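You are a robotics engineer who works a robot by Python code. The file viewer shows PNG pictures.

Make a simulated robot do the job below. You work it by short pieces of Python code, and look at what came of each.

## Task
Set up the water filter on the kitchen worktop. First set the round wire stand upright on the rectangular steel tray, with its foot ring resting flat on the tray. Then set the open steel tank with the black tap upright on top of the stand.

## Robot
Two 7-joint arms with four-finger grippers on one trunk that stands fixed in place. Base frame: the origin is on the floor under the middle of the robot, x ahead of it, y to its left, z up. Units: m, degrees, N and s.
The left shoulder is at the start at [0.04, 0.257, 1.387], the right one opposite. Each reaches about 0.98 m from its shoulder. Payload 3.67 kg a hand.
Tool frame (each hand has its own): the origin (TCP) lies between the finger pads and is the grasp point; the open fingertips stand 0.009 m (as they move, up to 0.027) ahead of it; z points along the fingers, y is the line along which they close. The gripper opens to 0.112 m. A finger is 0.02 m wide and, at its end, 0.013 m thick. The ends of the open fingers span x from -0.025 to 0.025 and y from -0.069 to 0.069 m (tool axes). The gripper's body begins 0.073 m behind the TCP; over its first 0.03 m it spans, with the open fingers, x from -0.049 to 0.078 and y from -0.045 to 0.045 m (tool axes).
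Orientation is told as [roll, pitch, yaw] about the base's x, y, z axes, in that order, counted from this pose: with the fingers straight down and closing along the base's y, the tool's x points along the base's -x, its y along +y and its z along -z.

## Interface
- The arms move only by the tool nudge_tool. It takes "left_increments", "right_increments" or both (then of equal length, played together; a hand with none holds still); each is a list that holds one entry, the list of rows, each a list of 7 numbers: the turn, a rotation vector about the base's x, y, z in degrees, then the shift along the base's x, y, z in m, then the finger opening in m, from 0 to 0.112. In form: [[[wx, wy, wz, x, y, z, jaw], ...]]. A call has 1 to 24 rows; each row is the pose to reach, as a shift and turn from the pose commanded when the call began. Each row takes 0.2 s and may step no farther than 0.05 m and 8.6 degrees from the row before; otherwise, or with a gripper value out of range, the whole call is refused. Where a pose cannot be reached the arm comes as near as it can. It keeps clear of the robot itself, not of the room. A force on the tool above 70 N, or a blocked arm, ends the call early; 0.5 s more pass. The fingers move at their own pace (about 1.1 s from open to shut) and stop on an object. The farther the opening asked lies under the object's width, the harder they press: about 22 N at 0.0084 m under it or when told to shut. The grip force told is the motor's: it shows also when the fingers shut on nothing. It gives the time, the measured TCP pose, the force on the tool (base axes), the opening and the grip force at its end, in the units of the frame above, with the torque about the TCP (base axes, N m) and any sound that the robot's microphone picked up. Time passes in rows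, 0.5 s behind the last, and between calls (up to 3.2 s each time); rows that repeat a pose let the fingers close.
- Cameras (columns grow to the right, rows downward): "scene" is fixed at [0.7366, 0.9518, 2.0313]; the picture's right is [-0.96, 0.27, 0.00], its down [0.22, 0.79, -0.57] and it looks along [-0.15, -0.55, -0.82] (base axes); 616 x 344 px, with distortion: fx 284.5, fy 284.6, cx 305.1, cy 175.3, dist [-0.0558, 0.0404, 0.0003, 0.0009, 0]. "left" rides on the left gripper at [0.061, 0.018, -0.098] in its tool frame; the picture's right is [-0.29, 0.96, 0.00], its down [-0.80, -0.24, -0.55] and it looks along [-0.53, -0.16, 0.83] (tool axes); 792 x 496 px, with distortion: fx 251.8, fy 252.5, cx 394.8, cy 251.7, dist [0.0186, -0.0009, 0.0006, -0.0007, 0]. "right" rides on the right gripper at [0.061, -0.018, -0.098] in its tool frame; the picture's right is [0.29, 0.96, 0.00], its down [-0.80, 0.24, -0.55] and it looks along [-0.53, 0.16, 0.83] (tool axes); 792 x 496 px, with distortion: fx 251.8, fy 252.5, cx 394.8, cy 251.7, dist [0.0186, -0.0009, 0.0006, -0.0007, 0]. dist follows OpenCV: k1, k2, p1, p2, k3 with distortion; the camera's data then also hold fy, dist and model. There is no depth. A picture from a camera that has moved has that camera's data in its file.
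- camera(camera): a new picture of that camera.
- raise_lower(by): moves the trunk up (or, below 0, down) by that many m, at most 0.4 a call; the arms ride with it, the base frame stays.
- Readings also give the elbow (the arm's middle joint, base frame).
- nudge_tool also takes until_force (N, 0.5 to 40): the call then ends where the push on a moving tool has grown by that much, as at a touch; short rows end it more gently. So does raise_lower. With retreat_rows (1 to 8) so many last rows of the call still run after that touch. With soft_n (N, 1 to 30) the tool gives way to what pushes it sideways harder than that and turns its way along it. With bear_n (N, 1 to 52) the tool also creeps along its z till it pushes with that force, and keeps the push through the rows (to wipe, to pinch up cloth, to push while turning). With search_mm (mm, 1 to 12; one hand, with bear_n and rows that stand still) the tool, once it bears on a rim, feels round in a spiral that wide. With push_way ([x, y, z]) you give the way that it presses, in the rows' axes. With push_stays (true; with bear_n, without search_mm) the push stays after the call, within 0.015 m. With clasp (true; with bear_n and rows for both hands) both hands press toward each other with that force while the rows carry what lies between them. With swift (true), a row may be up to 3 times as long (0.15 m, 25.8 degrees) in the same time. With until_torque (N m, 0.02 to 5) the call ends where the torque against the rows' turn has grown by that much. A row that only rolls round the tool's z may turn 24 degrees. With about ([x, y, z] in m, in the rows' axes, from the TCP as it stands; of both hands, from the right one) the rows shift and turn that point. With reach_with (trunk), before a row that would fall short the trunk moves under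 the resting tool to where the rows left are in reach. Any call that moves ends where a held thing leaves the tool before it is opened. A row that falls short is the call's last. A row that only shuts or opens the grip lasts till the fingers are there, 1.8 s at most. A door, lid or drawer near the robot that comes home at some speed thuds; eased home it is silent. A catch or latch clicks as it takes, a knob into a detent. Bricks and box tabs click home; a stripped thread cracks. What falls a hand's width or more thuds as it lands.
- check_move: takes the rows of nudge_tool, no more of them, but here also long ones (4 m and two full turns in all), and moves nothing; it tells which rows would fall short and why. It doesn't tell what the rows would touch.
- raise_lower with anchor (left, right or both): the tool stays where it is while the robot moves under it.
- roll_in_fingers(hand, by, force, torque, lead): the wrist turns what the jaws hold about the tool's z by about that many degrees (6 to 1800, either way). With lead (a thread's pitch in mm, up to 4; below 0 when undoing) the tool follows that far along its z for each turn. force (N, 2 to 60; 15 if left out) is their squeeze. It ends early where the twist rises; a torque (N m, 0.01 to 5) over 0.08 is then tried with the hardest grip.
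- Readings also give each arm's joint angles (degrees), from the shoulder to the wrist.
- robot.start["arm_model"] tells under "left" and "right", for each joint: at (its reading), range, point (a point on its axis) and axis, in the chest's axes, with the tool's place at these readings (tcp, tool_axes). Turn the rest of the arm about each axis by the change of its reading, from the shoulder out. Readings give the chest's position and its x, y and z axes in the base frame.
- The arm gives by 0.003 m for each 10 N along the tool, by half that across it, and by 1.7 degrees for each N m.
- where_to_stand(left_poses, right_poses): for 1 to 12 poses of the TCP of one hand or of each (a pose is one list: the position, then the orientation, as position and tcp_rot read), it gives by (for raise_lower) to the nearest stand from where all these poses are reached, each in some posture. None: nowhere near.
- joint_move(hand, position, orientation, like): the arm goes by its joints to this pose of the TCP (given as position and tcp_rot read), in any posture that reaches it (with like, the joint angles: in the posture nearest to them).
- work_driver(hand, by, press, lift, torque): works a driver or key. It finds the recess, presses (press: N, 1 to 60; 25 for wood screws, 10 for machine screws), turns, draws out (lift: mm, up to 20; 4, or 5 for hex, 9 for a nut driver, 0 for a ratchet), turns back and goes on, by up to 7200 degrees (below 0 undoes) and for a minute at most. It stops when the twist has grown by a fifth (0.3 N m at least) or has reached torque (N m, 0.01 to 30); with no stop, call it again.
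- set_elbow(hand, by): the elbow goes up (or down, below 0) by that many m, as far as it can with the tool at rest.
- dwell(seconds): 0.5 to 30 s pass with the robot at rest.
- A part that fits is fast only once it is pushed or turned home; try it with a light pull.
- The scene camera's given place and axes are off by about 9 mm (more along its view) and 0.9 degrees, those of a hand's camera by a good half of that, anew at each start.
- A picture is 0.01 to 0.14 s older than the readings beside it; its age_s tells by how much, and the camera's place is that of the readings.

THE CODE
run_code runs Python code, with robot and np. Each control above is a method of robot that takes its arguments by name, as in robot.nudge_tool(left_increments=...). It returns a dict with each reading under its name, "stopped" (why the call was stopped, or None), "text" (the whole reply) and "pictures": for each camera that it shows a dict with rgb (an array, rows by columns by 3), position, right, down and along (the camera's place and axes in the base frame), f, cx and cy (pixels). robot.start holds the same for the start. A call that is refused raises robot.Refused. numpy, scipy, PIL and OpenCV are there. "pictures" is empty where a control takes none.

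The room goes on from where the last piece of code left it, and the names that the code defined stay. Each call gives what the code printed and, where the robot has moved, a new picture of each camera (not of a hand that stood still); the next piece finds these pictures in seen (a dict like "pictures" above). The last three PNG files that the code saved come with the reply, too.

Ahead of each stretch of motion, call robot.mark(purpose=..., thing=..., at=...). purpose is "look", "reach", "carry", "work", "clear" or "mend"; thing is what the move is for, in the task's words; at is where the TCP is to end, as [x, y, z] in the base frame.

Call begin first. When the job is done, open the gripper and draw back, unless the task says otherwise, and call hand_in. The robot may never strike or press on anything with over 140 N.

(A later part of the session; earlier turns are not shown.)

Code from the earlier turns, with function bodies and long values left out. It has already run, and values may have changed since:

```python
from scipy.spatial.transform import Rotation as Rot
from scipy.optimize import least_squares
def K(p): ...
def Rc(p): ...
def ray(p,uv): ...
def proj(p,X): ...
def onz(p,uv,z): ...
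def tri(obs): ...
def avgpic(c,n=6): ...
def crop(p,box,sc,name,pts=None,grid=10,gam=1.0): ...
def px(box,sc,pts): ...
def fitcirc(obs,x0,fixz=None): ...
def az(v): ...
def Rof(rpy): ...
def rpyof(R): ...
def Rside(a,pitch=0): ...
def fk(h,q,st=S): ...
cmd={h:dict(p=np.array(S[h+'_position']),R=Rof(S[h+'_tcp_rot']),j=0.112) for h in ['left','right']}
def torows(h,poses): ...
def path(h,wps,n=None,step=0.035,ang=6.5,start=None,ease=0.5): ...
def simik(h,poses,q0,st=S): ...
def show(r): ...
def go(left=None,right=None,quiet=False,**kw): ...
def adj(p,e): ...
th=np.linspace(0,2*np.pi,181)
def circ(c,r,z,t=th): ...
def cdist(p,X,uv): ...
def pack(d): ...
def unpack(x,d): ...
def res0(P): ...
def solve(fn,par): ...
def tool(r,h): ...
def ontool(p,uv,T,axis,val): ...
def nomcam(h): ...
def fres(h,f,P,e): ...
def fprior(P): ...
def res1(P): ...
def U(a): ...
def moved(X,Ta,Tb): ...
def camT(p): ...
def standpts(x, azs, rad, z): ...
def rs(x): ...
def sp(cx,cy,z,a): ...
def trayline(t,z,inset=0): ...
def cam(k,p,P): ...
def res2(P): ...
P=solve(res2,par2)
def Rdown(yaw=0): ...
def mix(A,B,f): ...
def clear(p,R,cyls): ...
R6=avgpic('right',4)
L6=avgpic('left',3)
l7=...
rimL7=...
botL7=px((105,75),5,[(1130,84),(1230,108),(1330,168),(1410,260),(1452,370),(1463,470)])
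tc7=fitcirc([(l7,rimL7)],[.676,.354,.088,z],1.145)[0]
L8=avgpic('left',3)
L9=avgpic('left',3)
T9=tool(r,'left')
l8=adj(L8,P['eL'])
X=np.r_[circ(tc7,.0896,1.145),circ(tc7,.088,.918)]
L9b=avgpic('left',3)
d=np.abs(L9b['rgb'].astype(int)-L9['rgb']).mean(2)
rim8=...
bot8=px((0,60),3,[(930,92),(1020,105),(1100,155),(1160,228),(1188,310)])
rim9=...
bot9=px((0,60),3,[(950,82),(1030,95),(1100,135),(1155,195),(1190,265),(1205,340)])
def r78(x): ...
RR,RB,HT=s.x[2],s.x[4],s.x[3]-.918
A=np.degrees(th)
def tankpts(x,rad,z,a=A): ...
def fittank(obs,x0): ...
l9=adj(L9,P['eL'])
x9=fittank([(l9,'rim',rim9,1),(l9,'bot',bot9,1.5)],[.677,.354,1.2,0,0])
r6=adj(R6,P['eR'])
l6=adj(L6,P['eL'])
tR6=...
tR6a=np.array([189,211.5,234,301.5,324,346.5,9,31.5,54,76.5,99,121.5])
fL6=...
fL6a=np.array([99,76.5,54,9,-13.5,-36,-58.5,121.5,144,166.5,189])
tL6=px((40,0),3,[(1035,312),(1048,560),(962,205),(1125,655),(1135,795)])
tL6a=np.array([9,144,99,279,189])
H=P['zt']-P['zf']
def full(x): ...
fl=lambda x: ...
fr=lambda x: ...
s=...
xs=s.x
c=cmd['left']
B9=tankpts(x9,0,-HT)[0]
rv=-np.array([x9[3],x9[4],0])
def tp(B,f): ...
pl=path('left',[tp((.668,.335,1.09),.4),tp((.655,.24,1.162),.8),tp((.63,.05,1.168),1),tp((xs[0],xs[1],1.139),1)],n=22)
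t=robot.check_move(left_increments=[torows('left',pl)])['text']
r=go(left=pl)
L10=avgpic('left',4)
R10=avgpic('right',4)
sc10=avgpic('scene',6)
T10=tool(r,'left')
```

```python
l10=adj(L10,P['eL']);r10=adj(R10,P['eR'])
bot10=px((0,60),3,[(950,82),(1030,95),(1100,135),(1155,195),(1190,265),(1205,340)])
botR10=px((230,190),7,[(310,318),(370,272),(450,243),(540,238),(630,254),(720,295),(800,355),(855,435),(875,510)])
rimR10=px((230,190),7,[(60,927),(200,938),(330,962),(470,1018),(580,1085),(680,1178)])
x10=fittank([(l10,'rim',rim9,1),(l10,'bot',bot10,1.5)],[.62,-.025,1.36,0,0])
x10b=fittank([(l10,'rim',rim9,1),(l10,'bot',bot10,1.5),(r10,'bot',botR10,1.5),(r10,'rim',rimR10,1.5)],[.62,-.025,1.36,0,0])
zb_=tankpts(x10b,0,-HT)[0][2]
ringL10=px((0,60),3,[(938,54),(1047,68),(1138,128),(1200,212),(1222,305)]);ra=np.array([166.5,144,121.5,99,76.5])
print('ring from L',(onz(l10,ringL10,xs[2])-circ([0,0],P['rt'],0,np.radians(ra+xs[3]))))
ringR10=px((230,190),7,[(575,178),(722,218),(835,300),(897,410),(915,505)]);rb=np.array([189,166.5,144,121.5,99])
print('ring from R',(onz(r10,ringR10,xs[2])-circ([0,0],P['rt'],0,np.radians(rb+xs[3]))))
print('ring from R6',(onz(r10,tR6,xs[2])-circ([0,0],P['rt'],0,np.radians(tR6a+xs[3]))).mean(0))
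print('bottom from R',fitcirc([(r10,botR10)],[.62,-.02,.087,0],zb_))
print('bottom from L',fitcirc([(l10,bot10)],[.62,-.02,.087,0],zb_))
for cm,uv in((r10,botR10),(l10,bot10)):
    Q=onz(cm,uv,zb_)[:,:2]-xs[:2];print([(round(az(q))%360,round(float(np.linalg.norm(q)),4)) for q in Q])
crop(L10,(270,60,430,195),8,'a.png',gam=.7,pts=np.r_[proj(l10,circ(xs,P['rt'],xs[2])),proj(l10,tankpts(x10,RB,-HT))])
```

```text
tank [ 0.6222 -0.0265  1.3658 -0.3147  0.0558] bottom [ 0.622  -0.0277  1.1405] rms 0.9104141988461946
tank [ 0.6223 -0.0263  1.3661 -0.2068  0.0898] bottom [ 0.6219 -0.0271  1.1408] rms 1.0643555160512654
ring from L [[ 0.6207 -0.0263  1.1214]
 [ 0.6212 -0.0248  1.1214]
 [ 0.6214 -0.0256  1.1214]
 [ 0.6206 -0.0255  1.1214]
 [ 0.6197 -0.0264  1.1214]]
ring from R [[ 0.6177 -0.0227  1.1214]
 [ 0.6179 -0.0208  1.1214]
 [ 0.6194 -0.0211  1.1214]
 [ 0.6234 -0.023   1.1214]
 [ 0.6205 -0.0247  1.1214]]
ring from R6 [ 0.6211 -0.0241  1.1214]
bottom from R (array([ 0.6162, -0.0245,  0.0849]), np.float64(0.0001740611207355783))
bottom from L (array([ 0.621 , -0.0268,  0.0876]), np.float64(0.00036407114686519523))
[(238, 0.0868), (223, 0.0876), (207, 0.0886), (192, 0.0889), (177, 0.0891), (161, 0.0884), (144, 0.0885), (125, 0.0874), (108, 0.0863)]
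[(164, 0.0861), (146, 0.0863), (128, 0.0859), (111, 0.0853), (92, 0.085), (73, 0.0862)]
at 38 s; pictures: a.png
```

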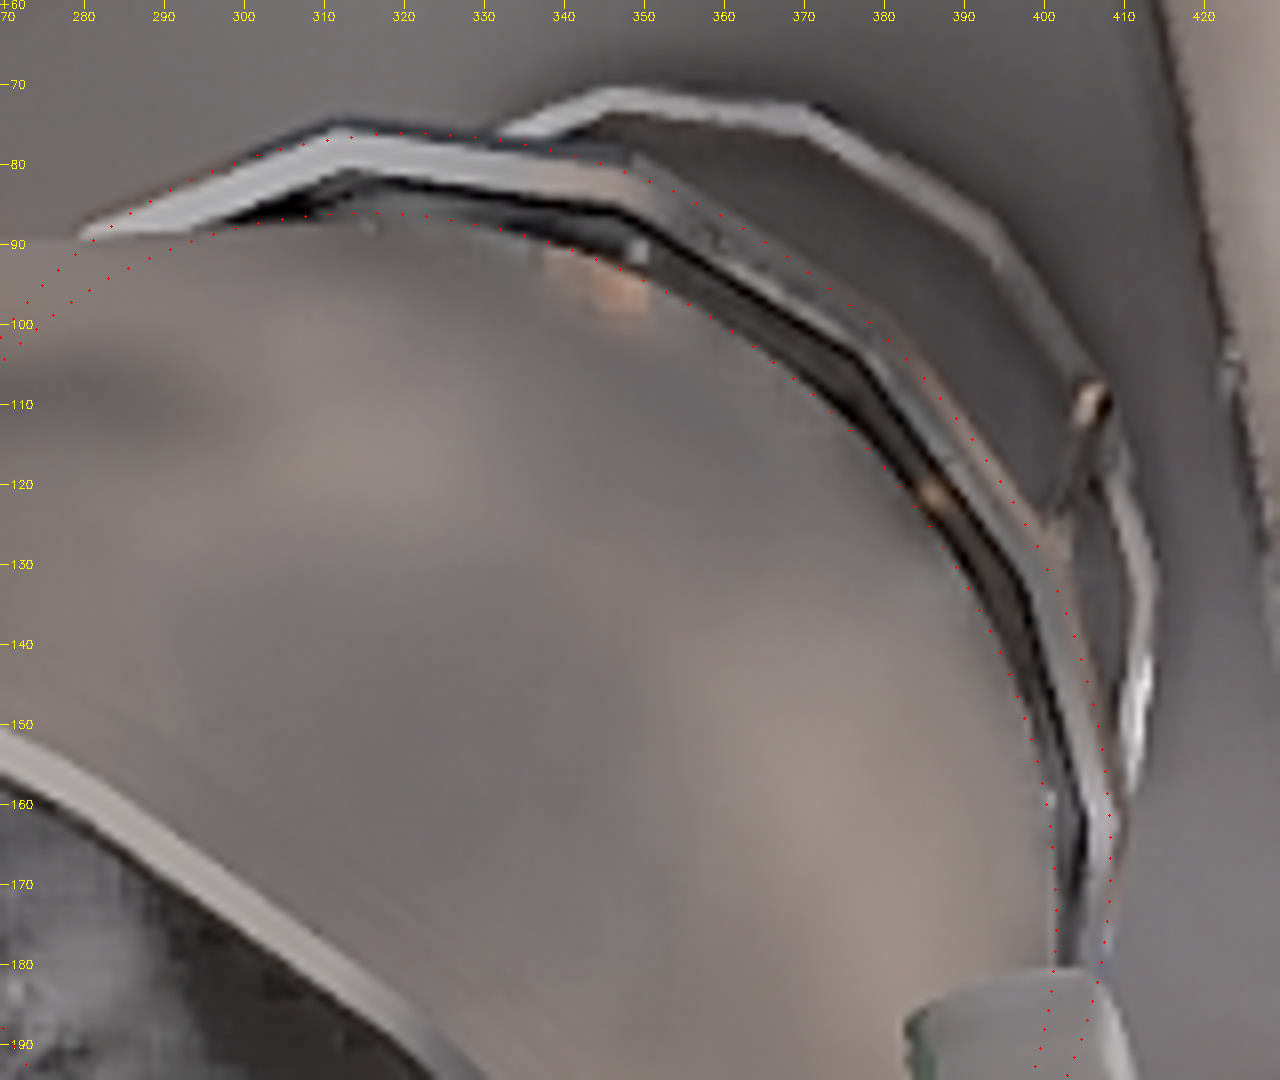

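```python
c=cmd['left']
dzs=[.002,.006,.010,.013,.016,.018,.020,.022,.024,.026]+[.026+.001*i for i in range(1,12)]
pl=[(c['p']+[-.0002,.001,-dz],c['R'],0.0) for dz in dzs]
r=go(left=pl,until_force=8)
L11=avgpic('left',3);R11=avgpic('right',3);sc11=avgpic('scene',6);T11=tool(r,'left')
print('down',T10[0]-T11[0])
crop(L11,(270,60,430,195),8,'a.png',gam=.7)
crop(R11,(230,190,390,380),7,'b.png',gam=.8)
crop(sc11,(225,45,325,170),9,'c.png')
```

```text
stopped: stopped in row 14 (left hand): the force on the tool changed by as much as was asked; the commanded pose now lies on the row's line, as far along as the tool got
time_s: 41.5
left_position: [0.6223, 0.062, 1.3212]
left_tcp_rot: [-2.2, -0.2, -0.2]
left_force: [-0.7, -0.1, -6.4]
left_ft_torque: [0.82, -0.1, -0.03]
left_width: 0.0083
left_gripper_force: 22.1
left_joint angles: [101.0, 24.4, -83.4, 78.4, 98.6, -100.7, 55.4]
left_elbow: [0.3656, 0.3696, 1.455]
right_position: [0.3471, 0.0644, 1.4541]
right_tcp_rot: [0.0, 0.1, 0.0]
right_force: [0.4, 0.3, -0.1]
right_ft_torque: [-0.01, -0.02, 0.0]
right_width: 0.1116
right_gripper_force: 0.1
right_joint angles: [137.3, 17.3, -92.8, 101.5, -43.7, 92.4, -95.9]
right_elbow: [0.2712, -0.3326, 1.6378]
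left joints allow a turn about the tool's z of: [220.0, -120.0]
trunk travel left (down, up): [-0.507, 0.007]
chest position: [0.008, 0.0002, 1.386]
chest axes: [[1.0, 0.0, -0.0053], [0.0, 1.0, -0.0006], [0.0053, 0.0006, 1.0]]
stopped in row 14 (left hand): the force on the tool changed by as much as was asked; the commanded pose now lies on the row's line, as far along as the tool got
down [ 0.0006 -0.0017  0.0253]
at 41 s; pictures: scene, left, a.png, b.png, c.png
```

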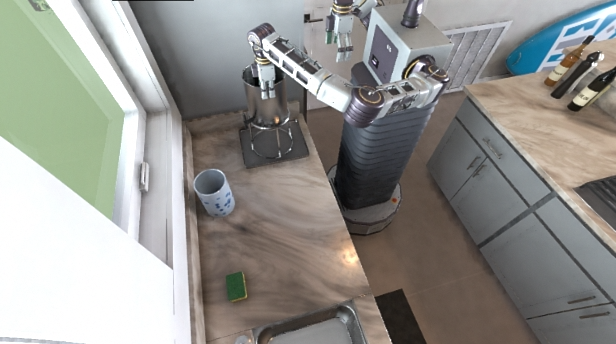

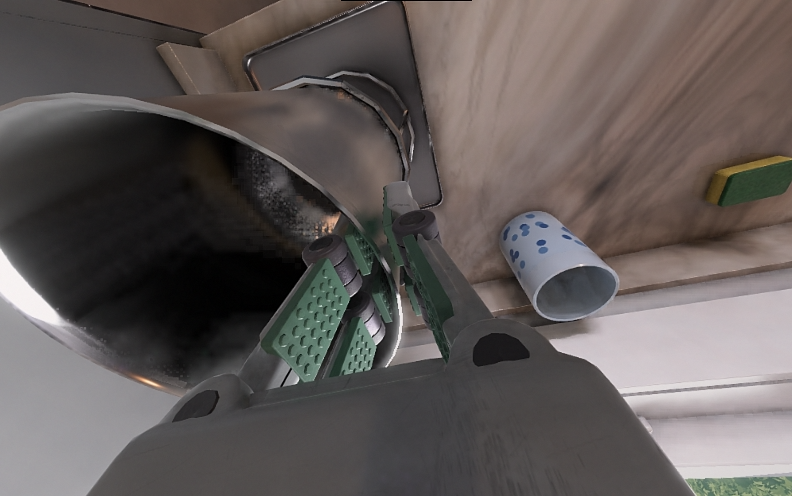

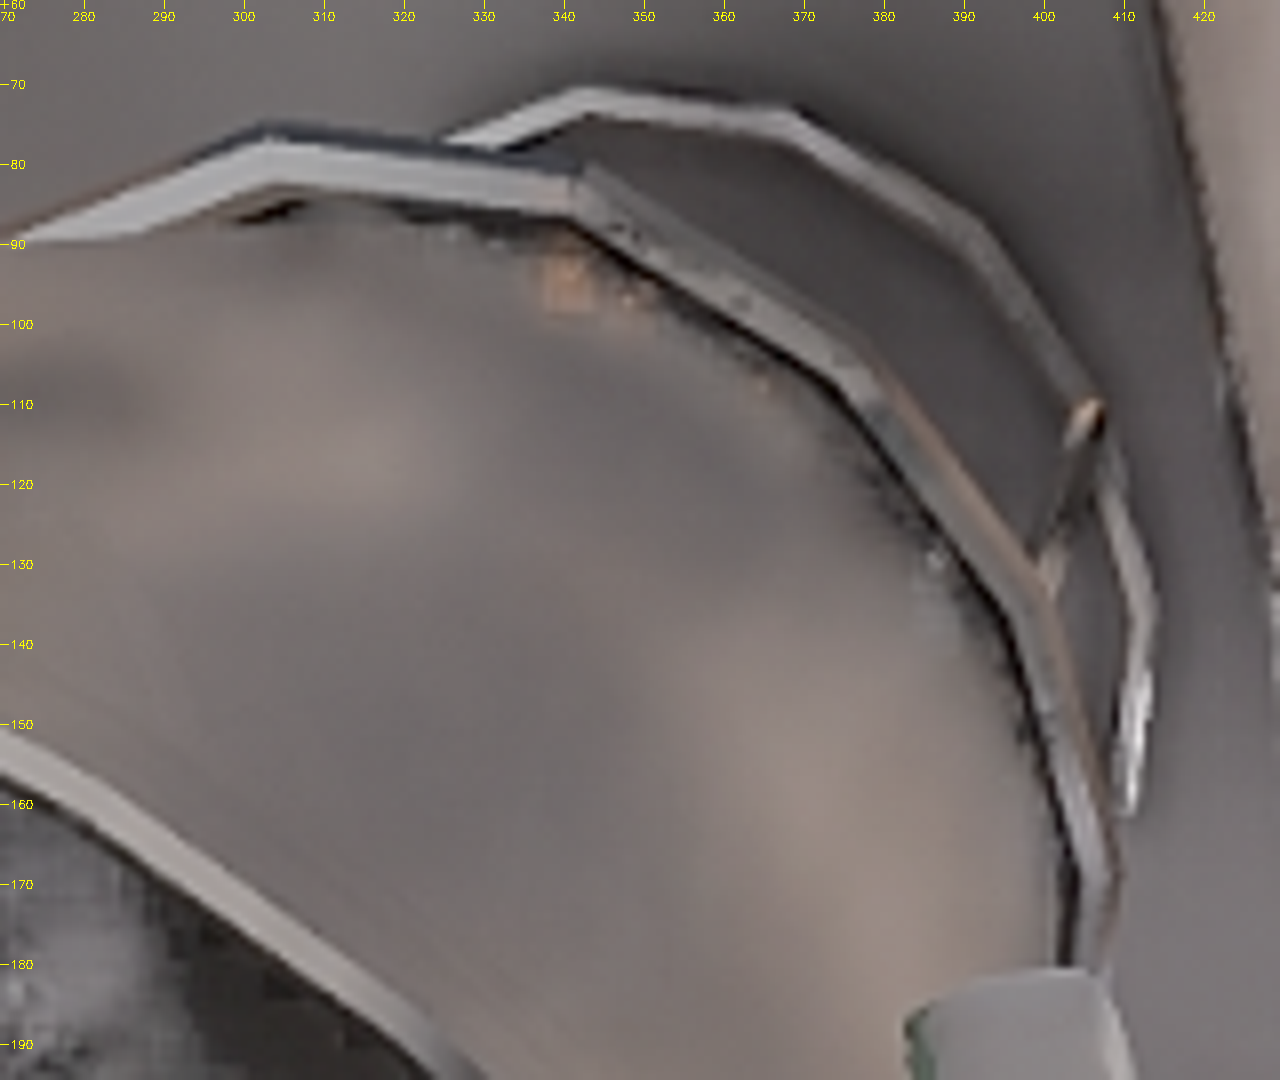

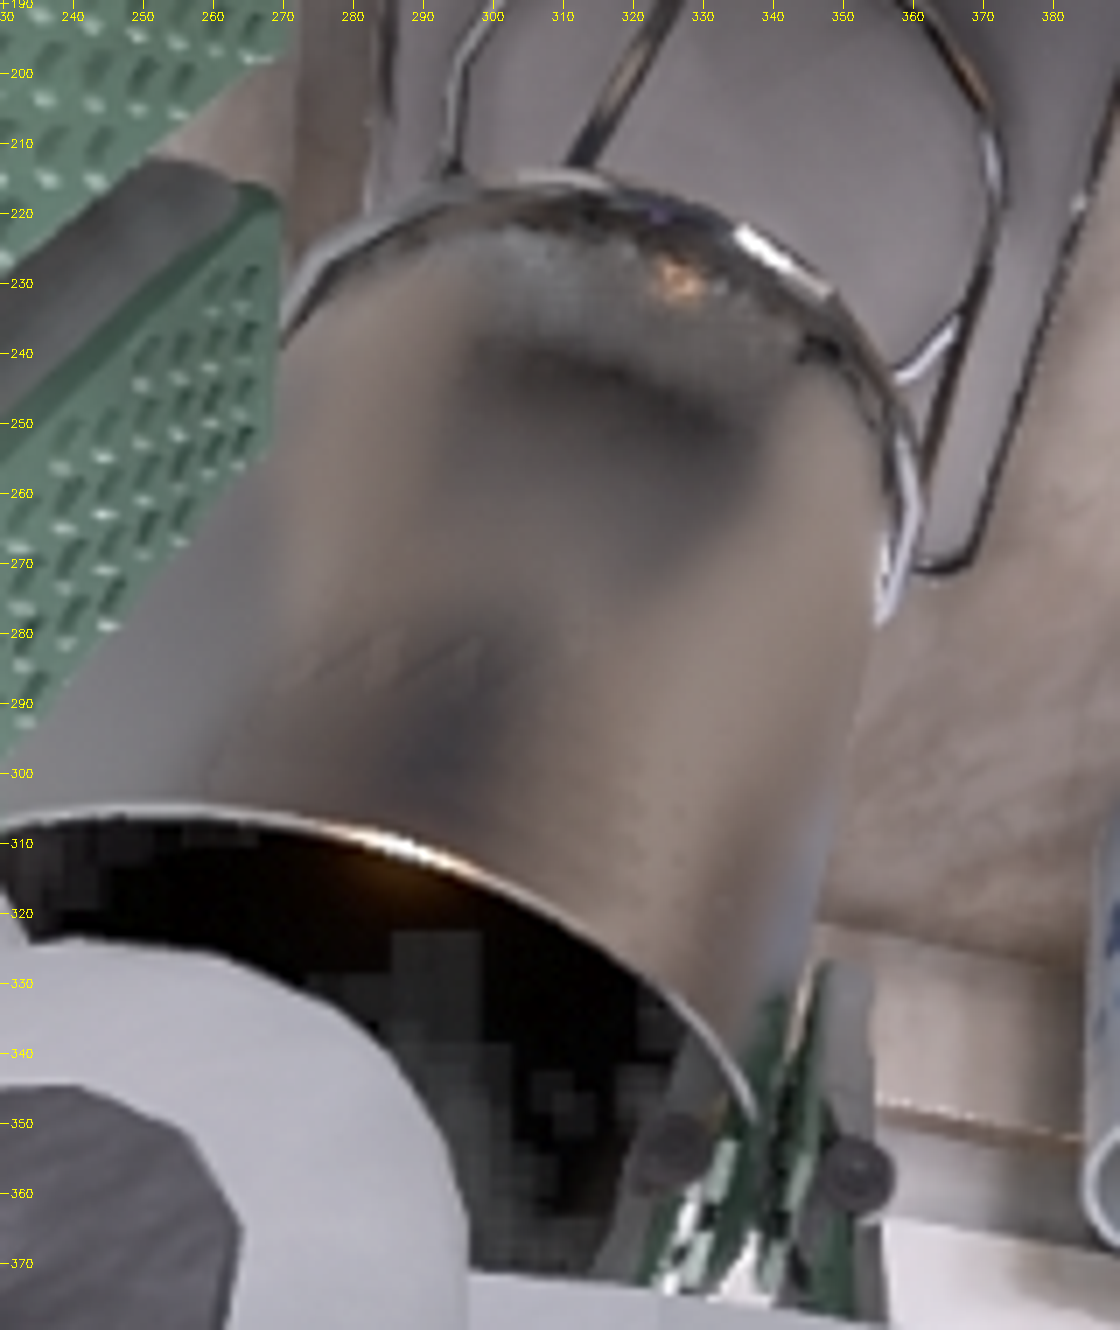

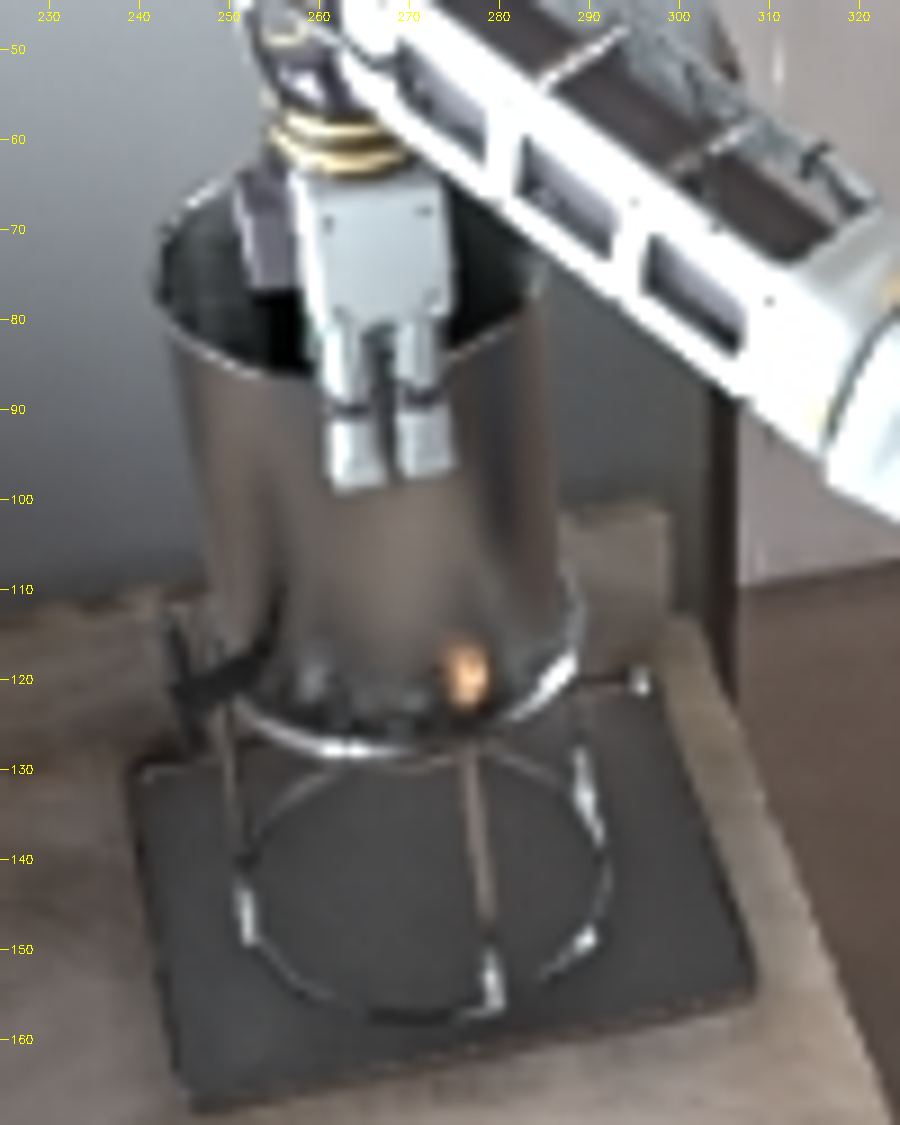

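```python
c=cmd['left'];p0=c['p']-[0,0,.0015]
end=np.array([.56,.24,1.43])
pl=[(p0,c['R'],0.0),(p0,c['R'],0.0),(p0,c['R'],0.045)]+path('left',[(p0+[0,.001,.075],c['R'],.05),(end,Rdown(),.112)],start=dict(p=p0,R=c['R'],j=.045),step=.03)
for p,R,j in pl: print(p,round(j,3))
t=robot.check_move(left_increments=[torows('left',pl)])['text'];print(t);assert t=='every row is in reach'
robot.mark(purpose='clear',thing='open steel tank',at=end.tolist())
r=go(left=pl)
L12=avgpic('left',3);R12=avgpic('right',3);sc12=avgpic('scene',6)
crop(L12,(0,40,400,440),3,'a.png',grid=50,gam=.7)
crop(R12,(220,130,410,380),5,'b.png',gam=.8)
crop(sc12,(225,45,325,170),9,'c.png')
```

```text
[0.6223 0.062  1.3197] 0.0
[0.6223 0.062  1.3197] 0.0
[0.6223 0.062  1.3197] 0.045
[0.6223 0.062  1.3355] 0.046
[0.6223 0.0623 1.366 ] 0.048
[0.6223 0.0629 1.3924] 0.05
[0.6208 0.0677 1.4033] 0.059
[0.6154 0.0833 1.4122] 0.069
[0.6065 0.1086 1.4195] 0.079
[0.5946 0.1424 1.4249] 0.089
[0.5801 0.1833 1.4285] 0.1
[0.567  0.2203 1.4298] 0.108
[0.56 0.24 1.43] 0.112
every row is in reach
stopped: None
time_s: 44.9
left_position: [0.5604, 0.2426, 1.4313]
left_tcp_rot: [-0.1, 0.0, -0.2]
left_force: [-0.5, -0.1, -0.1]
left_ft_torque: [0.01, 0.03, 0.01]
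left_width: 0.1119
left_gripper_force: 0.0
left_joint angles: [118.0, 46.4, -90.4, 89.5, 109.7, -109.4, 46.2]
left_elbow: [0.2755, 0.4859, 1.5123]
right_position: [0.3472, 0.0645, 1.4556]
right_tcp_rot: [0.0, 0.1, 0.0]
right_force: [0.0, 0.0, -0.2]
right_ft_torque: [0.0, 0.0, 0.0]
right_width: 0.1116
right_gripper_force: 0.0
right_joint angles: [137.2, 17.5, -92.8, 101.5, -43.8, 92.4, -96.1]
right_elbow: [0.2779, -0.3319, 1.6395]
left joints allow a turn about the tool's z of: [220.0, -130.0]
trunk travel left (down, up): [-0.507, 0.007]
chest position: [0.0063, 0.0031, 1.3856]
chest axes: [[1.0, -0.0001, -0.0042], [0.0001, 1.0, -0.0017], [0.0042, 0.0017, 1.0]]
at 45 s; pictures: scene, left, a.png, b.png, c.png
```

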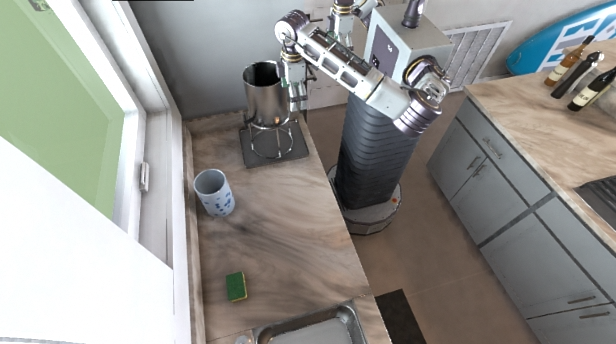

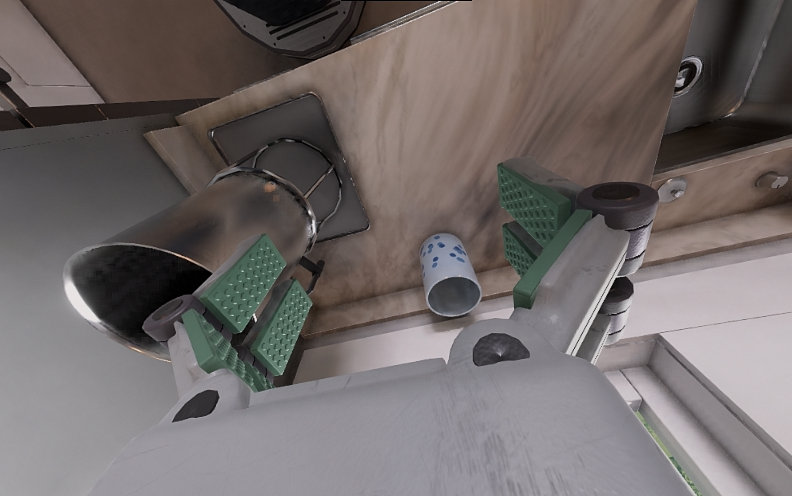

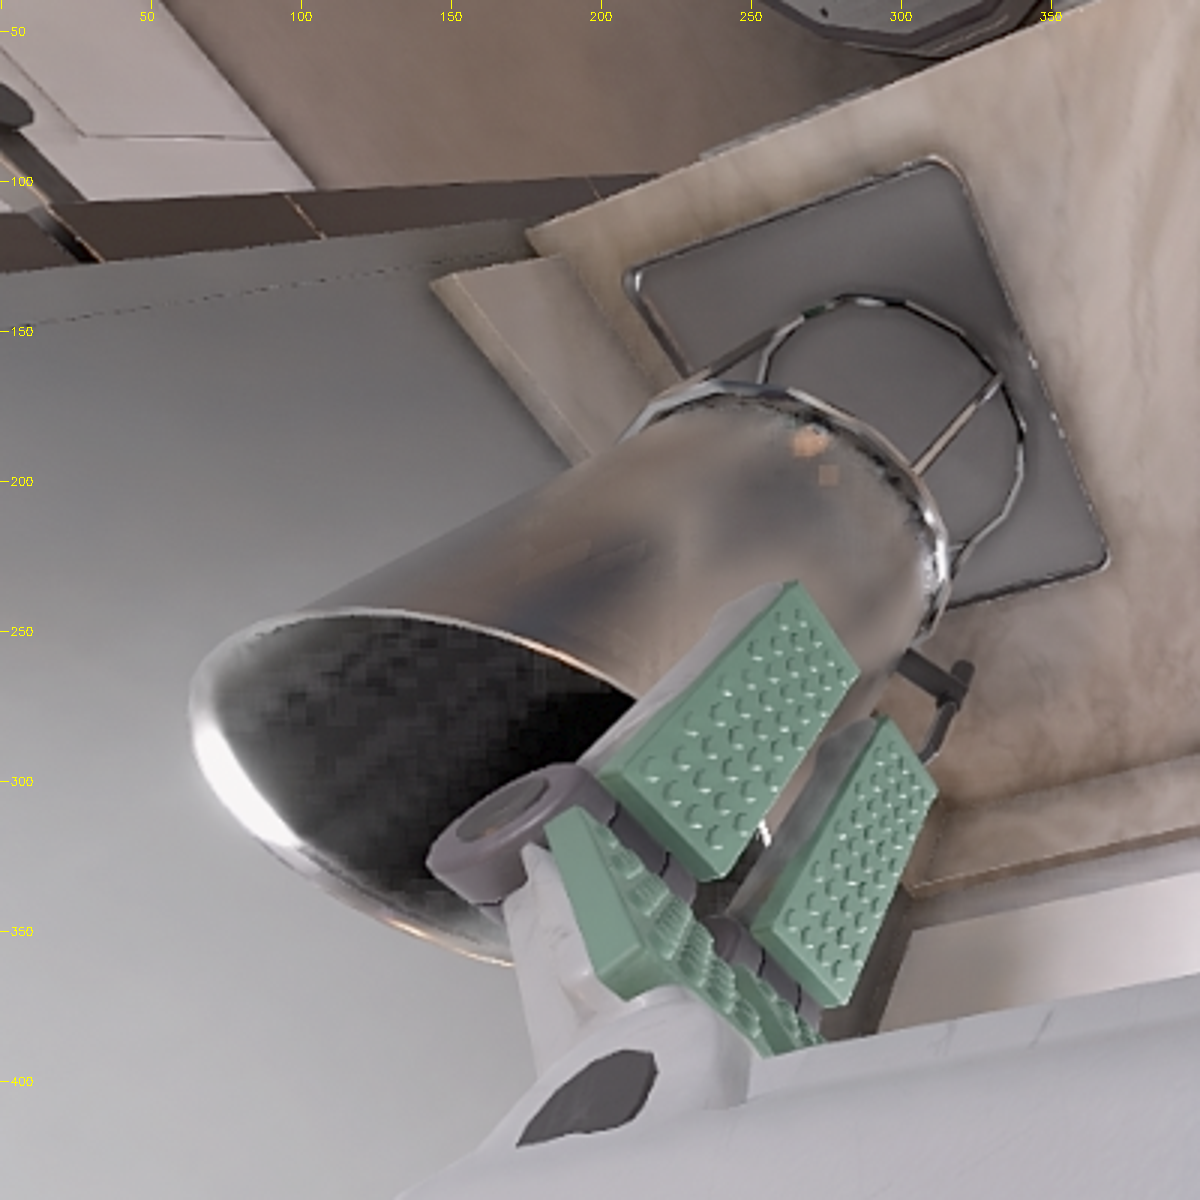

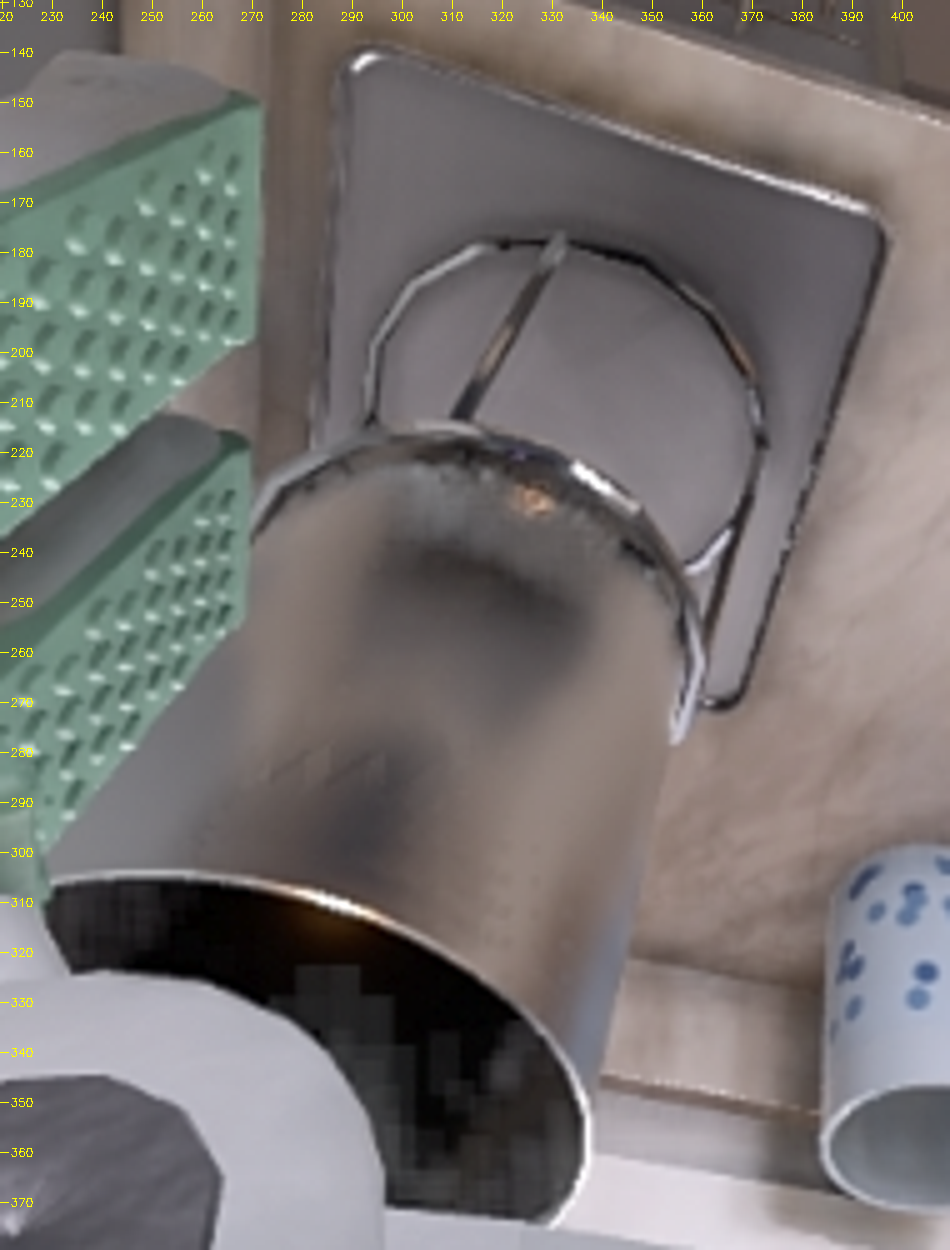

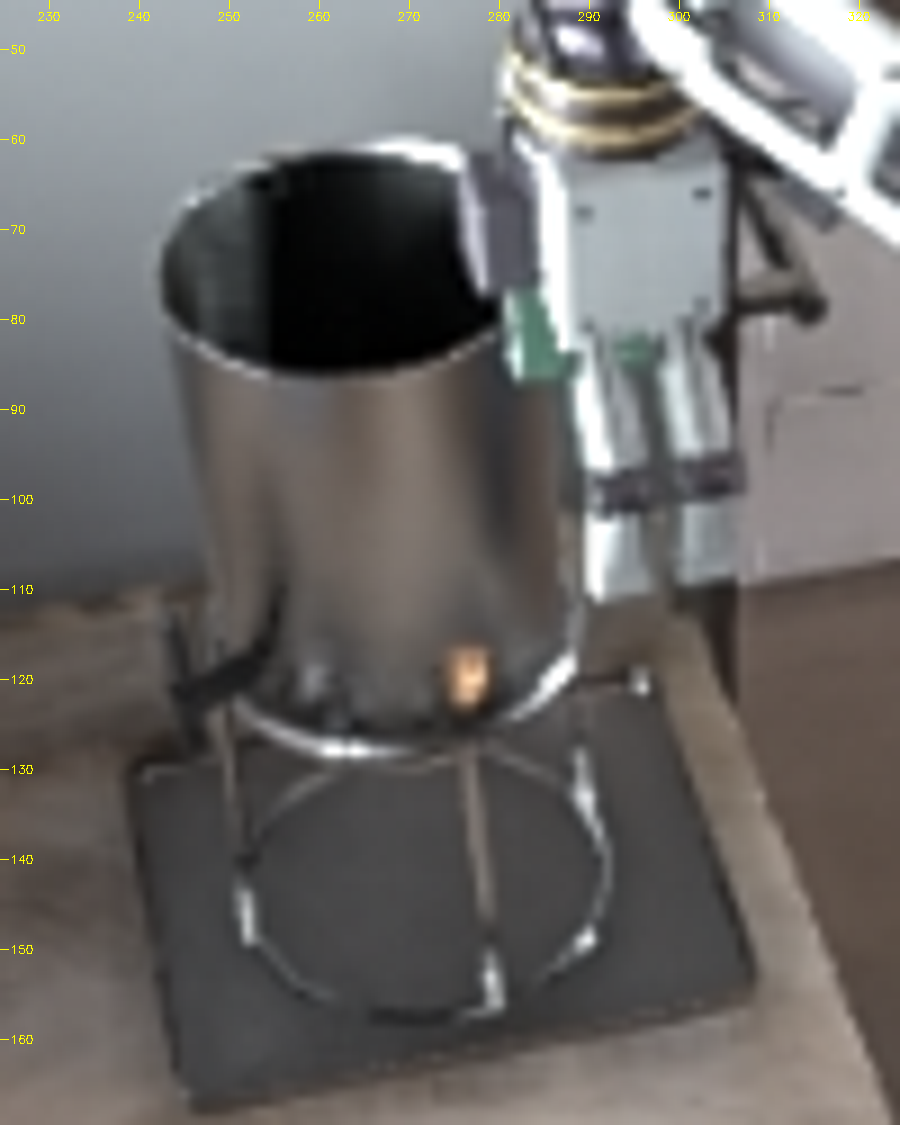

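```python
l12=adj(L12,P['eL']);r12=adj(R12,P['eR']);s12=adj(sc12,P['eS'])
a1=px((0,40),3,[(620,685),(540,650),(440,620),(350,610),(270,624),(215,660),(195,715),(212,780),(285,858),(390,920),(505,960)])
a2=px((220,130),5,[(60,883),(170,873),(290,892),(400,930),(490,985),(555,1050),(587,1130),(580,1185),(555,1218)])
a3=px((225,45),9,[(162,280),(195,205),(280,157),(400,145),(200,345),(260,370),(340,375),(430,360),(490,330)])
f=lambda x:np.concatenate([cdist(c_,tankpts(x,.0885,0),uv) for c_,uv in((l12,a1),(r12,a2),(s12,a3))])
s=least_squares(f,[.62,-.025,1.34,0,0],x_scale=[.001,.001,.001,.3,.3]);print('rim centre, tilt',s.x,s.fun.std())
print('stand',xs[:3],'rim z if on the plate',xs[2]-(P['zt']-P['zp'])+(P['tz']-(P['zf']-.0025)),'if on the ring',xs[2]+.0025+(P['tz']-(P['zf']-.0025)))
```

```text
rim centre, tilt [ 0.621  -0.024   1.3402  0.6217  0.2015] 0.6591213652109889
stand [ 0.6203 -0.0248  1.1214] rim z if on the plate 1.3395872105047628 if on the ring 1.3529621871909114
at 45 s; pictures: none, as the robot has not moved
```

Request:
hand_in()

```text
Handed in.
```

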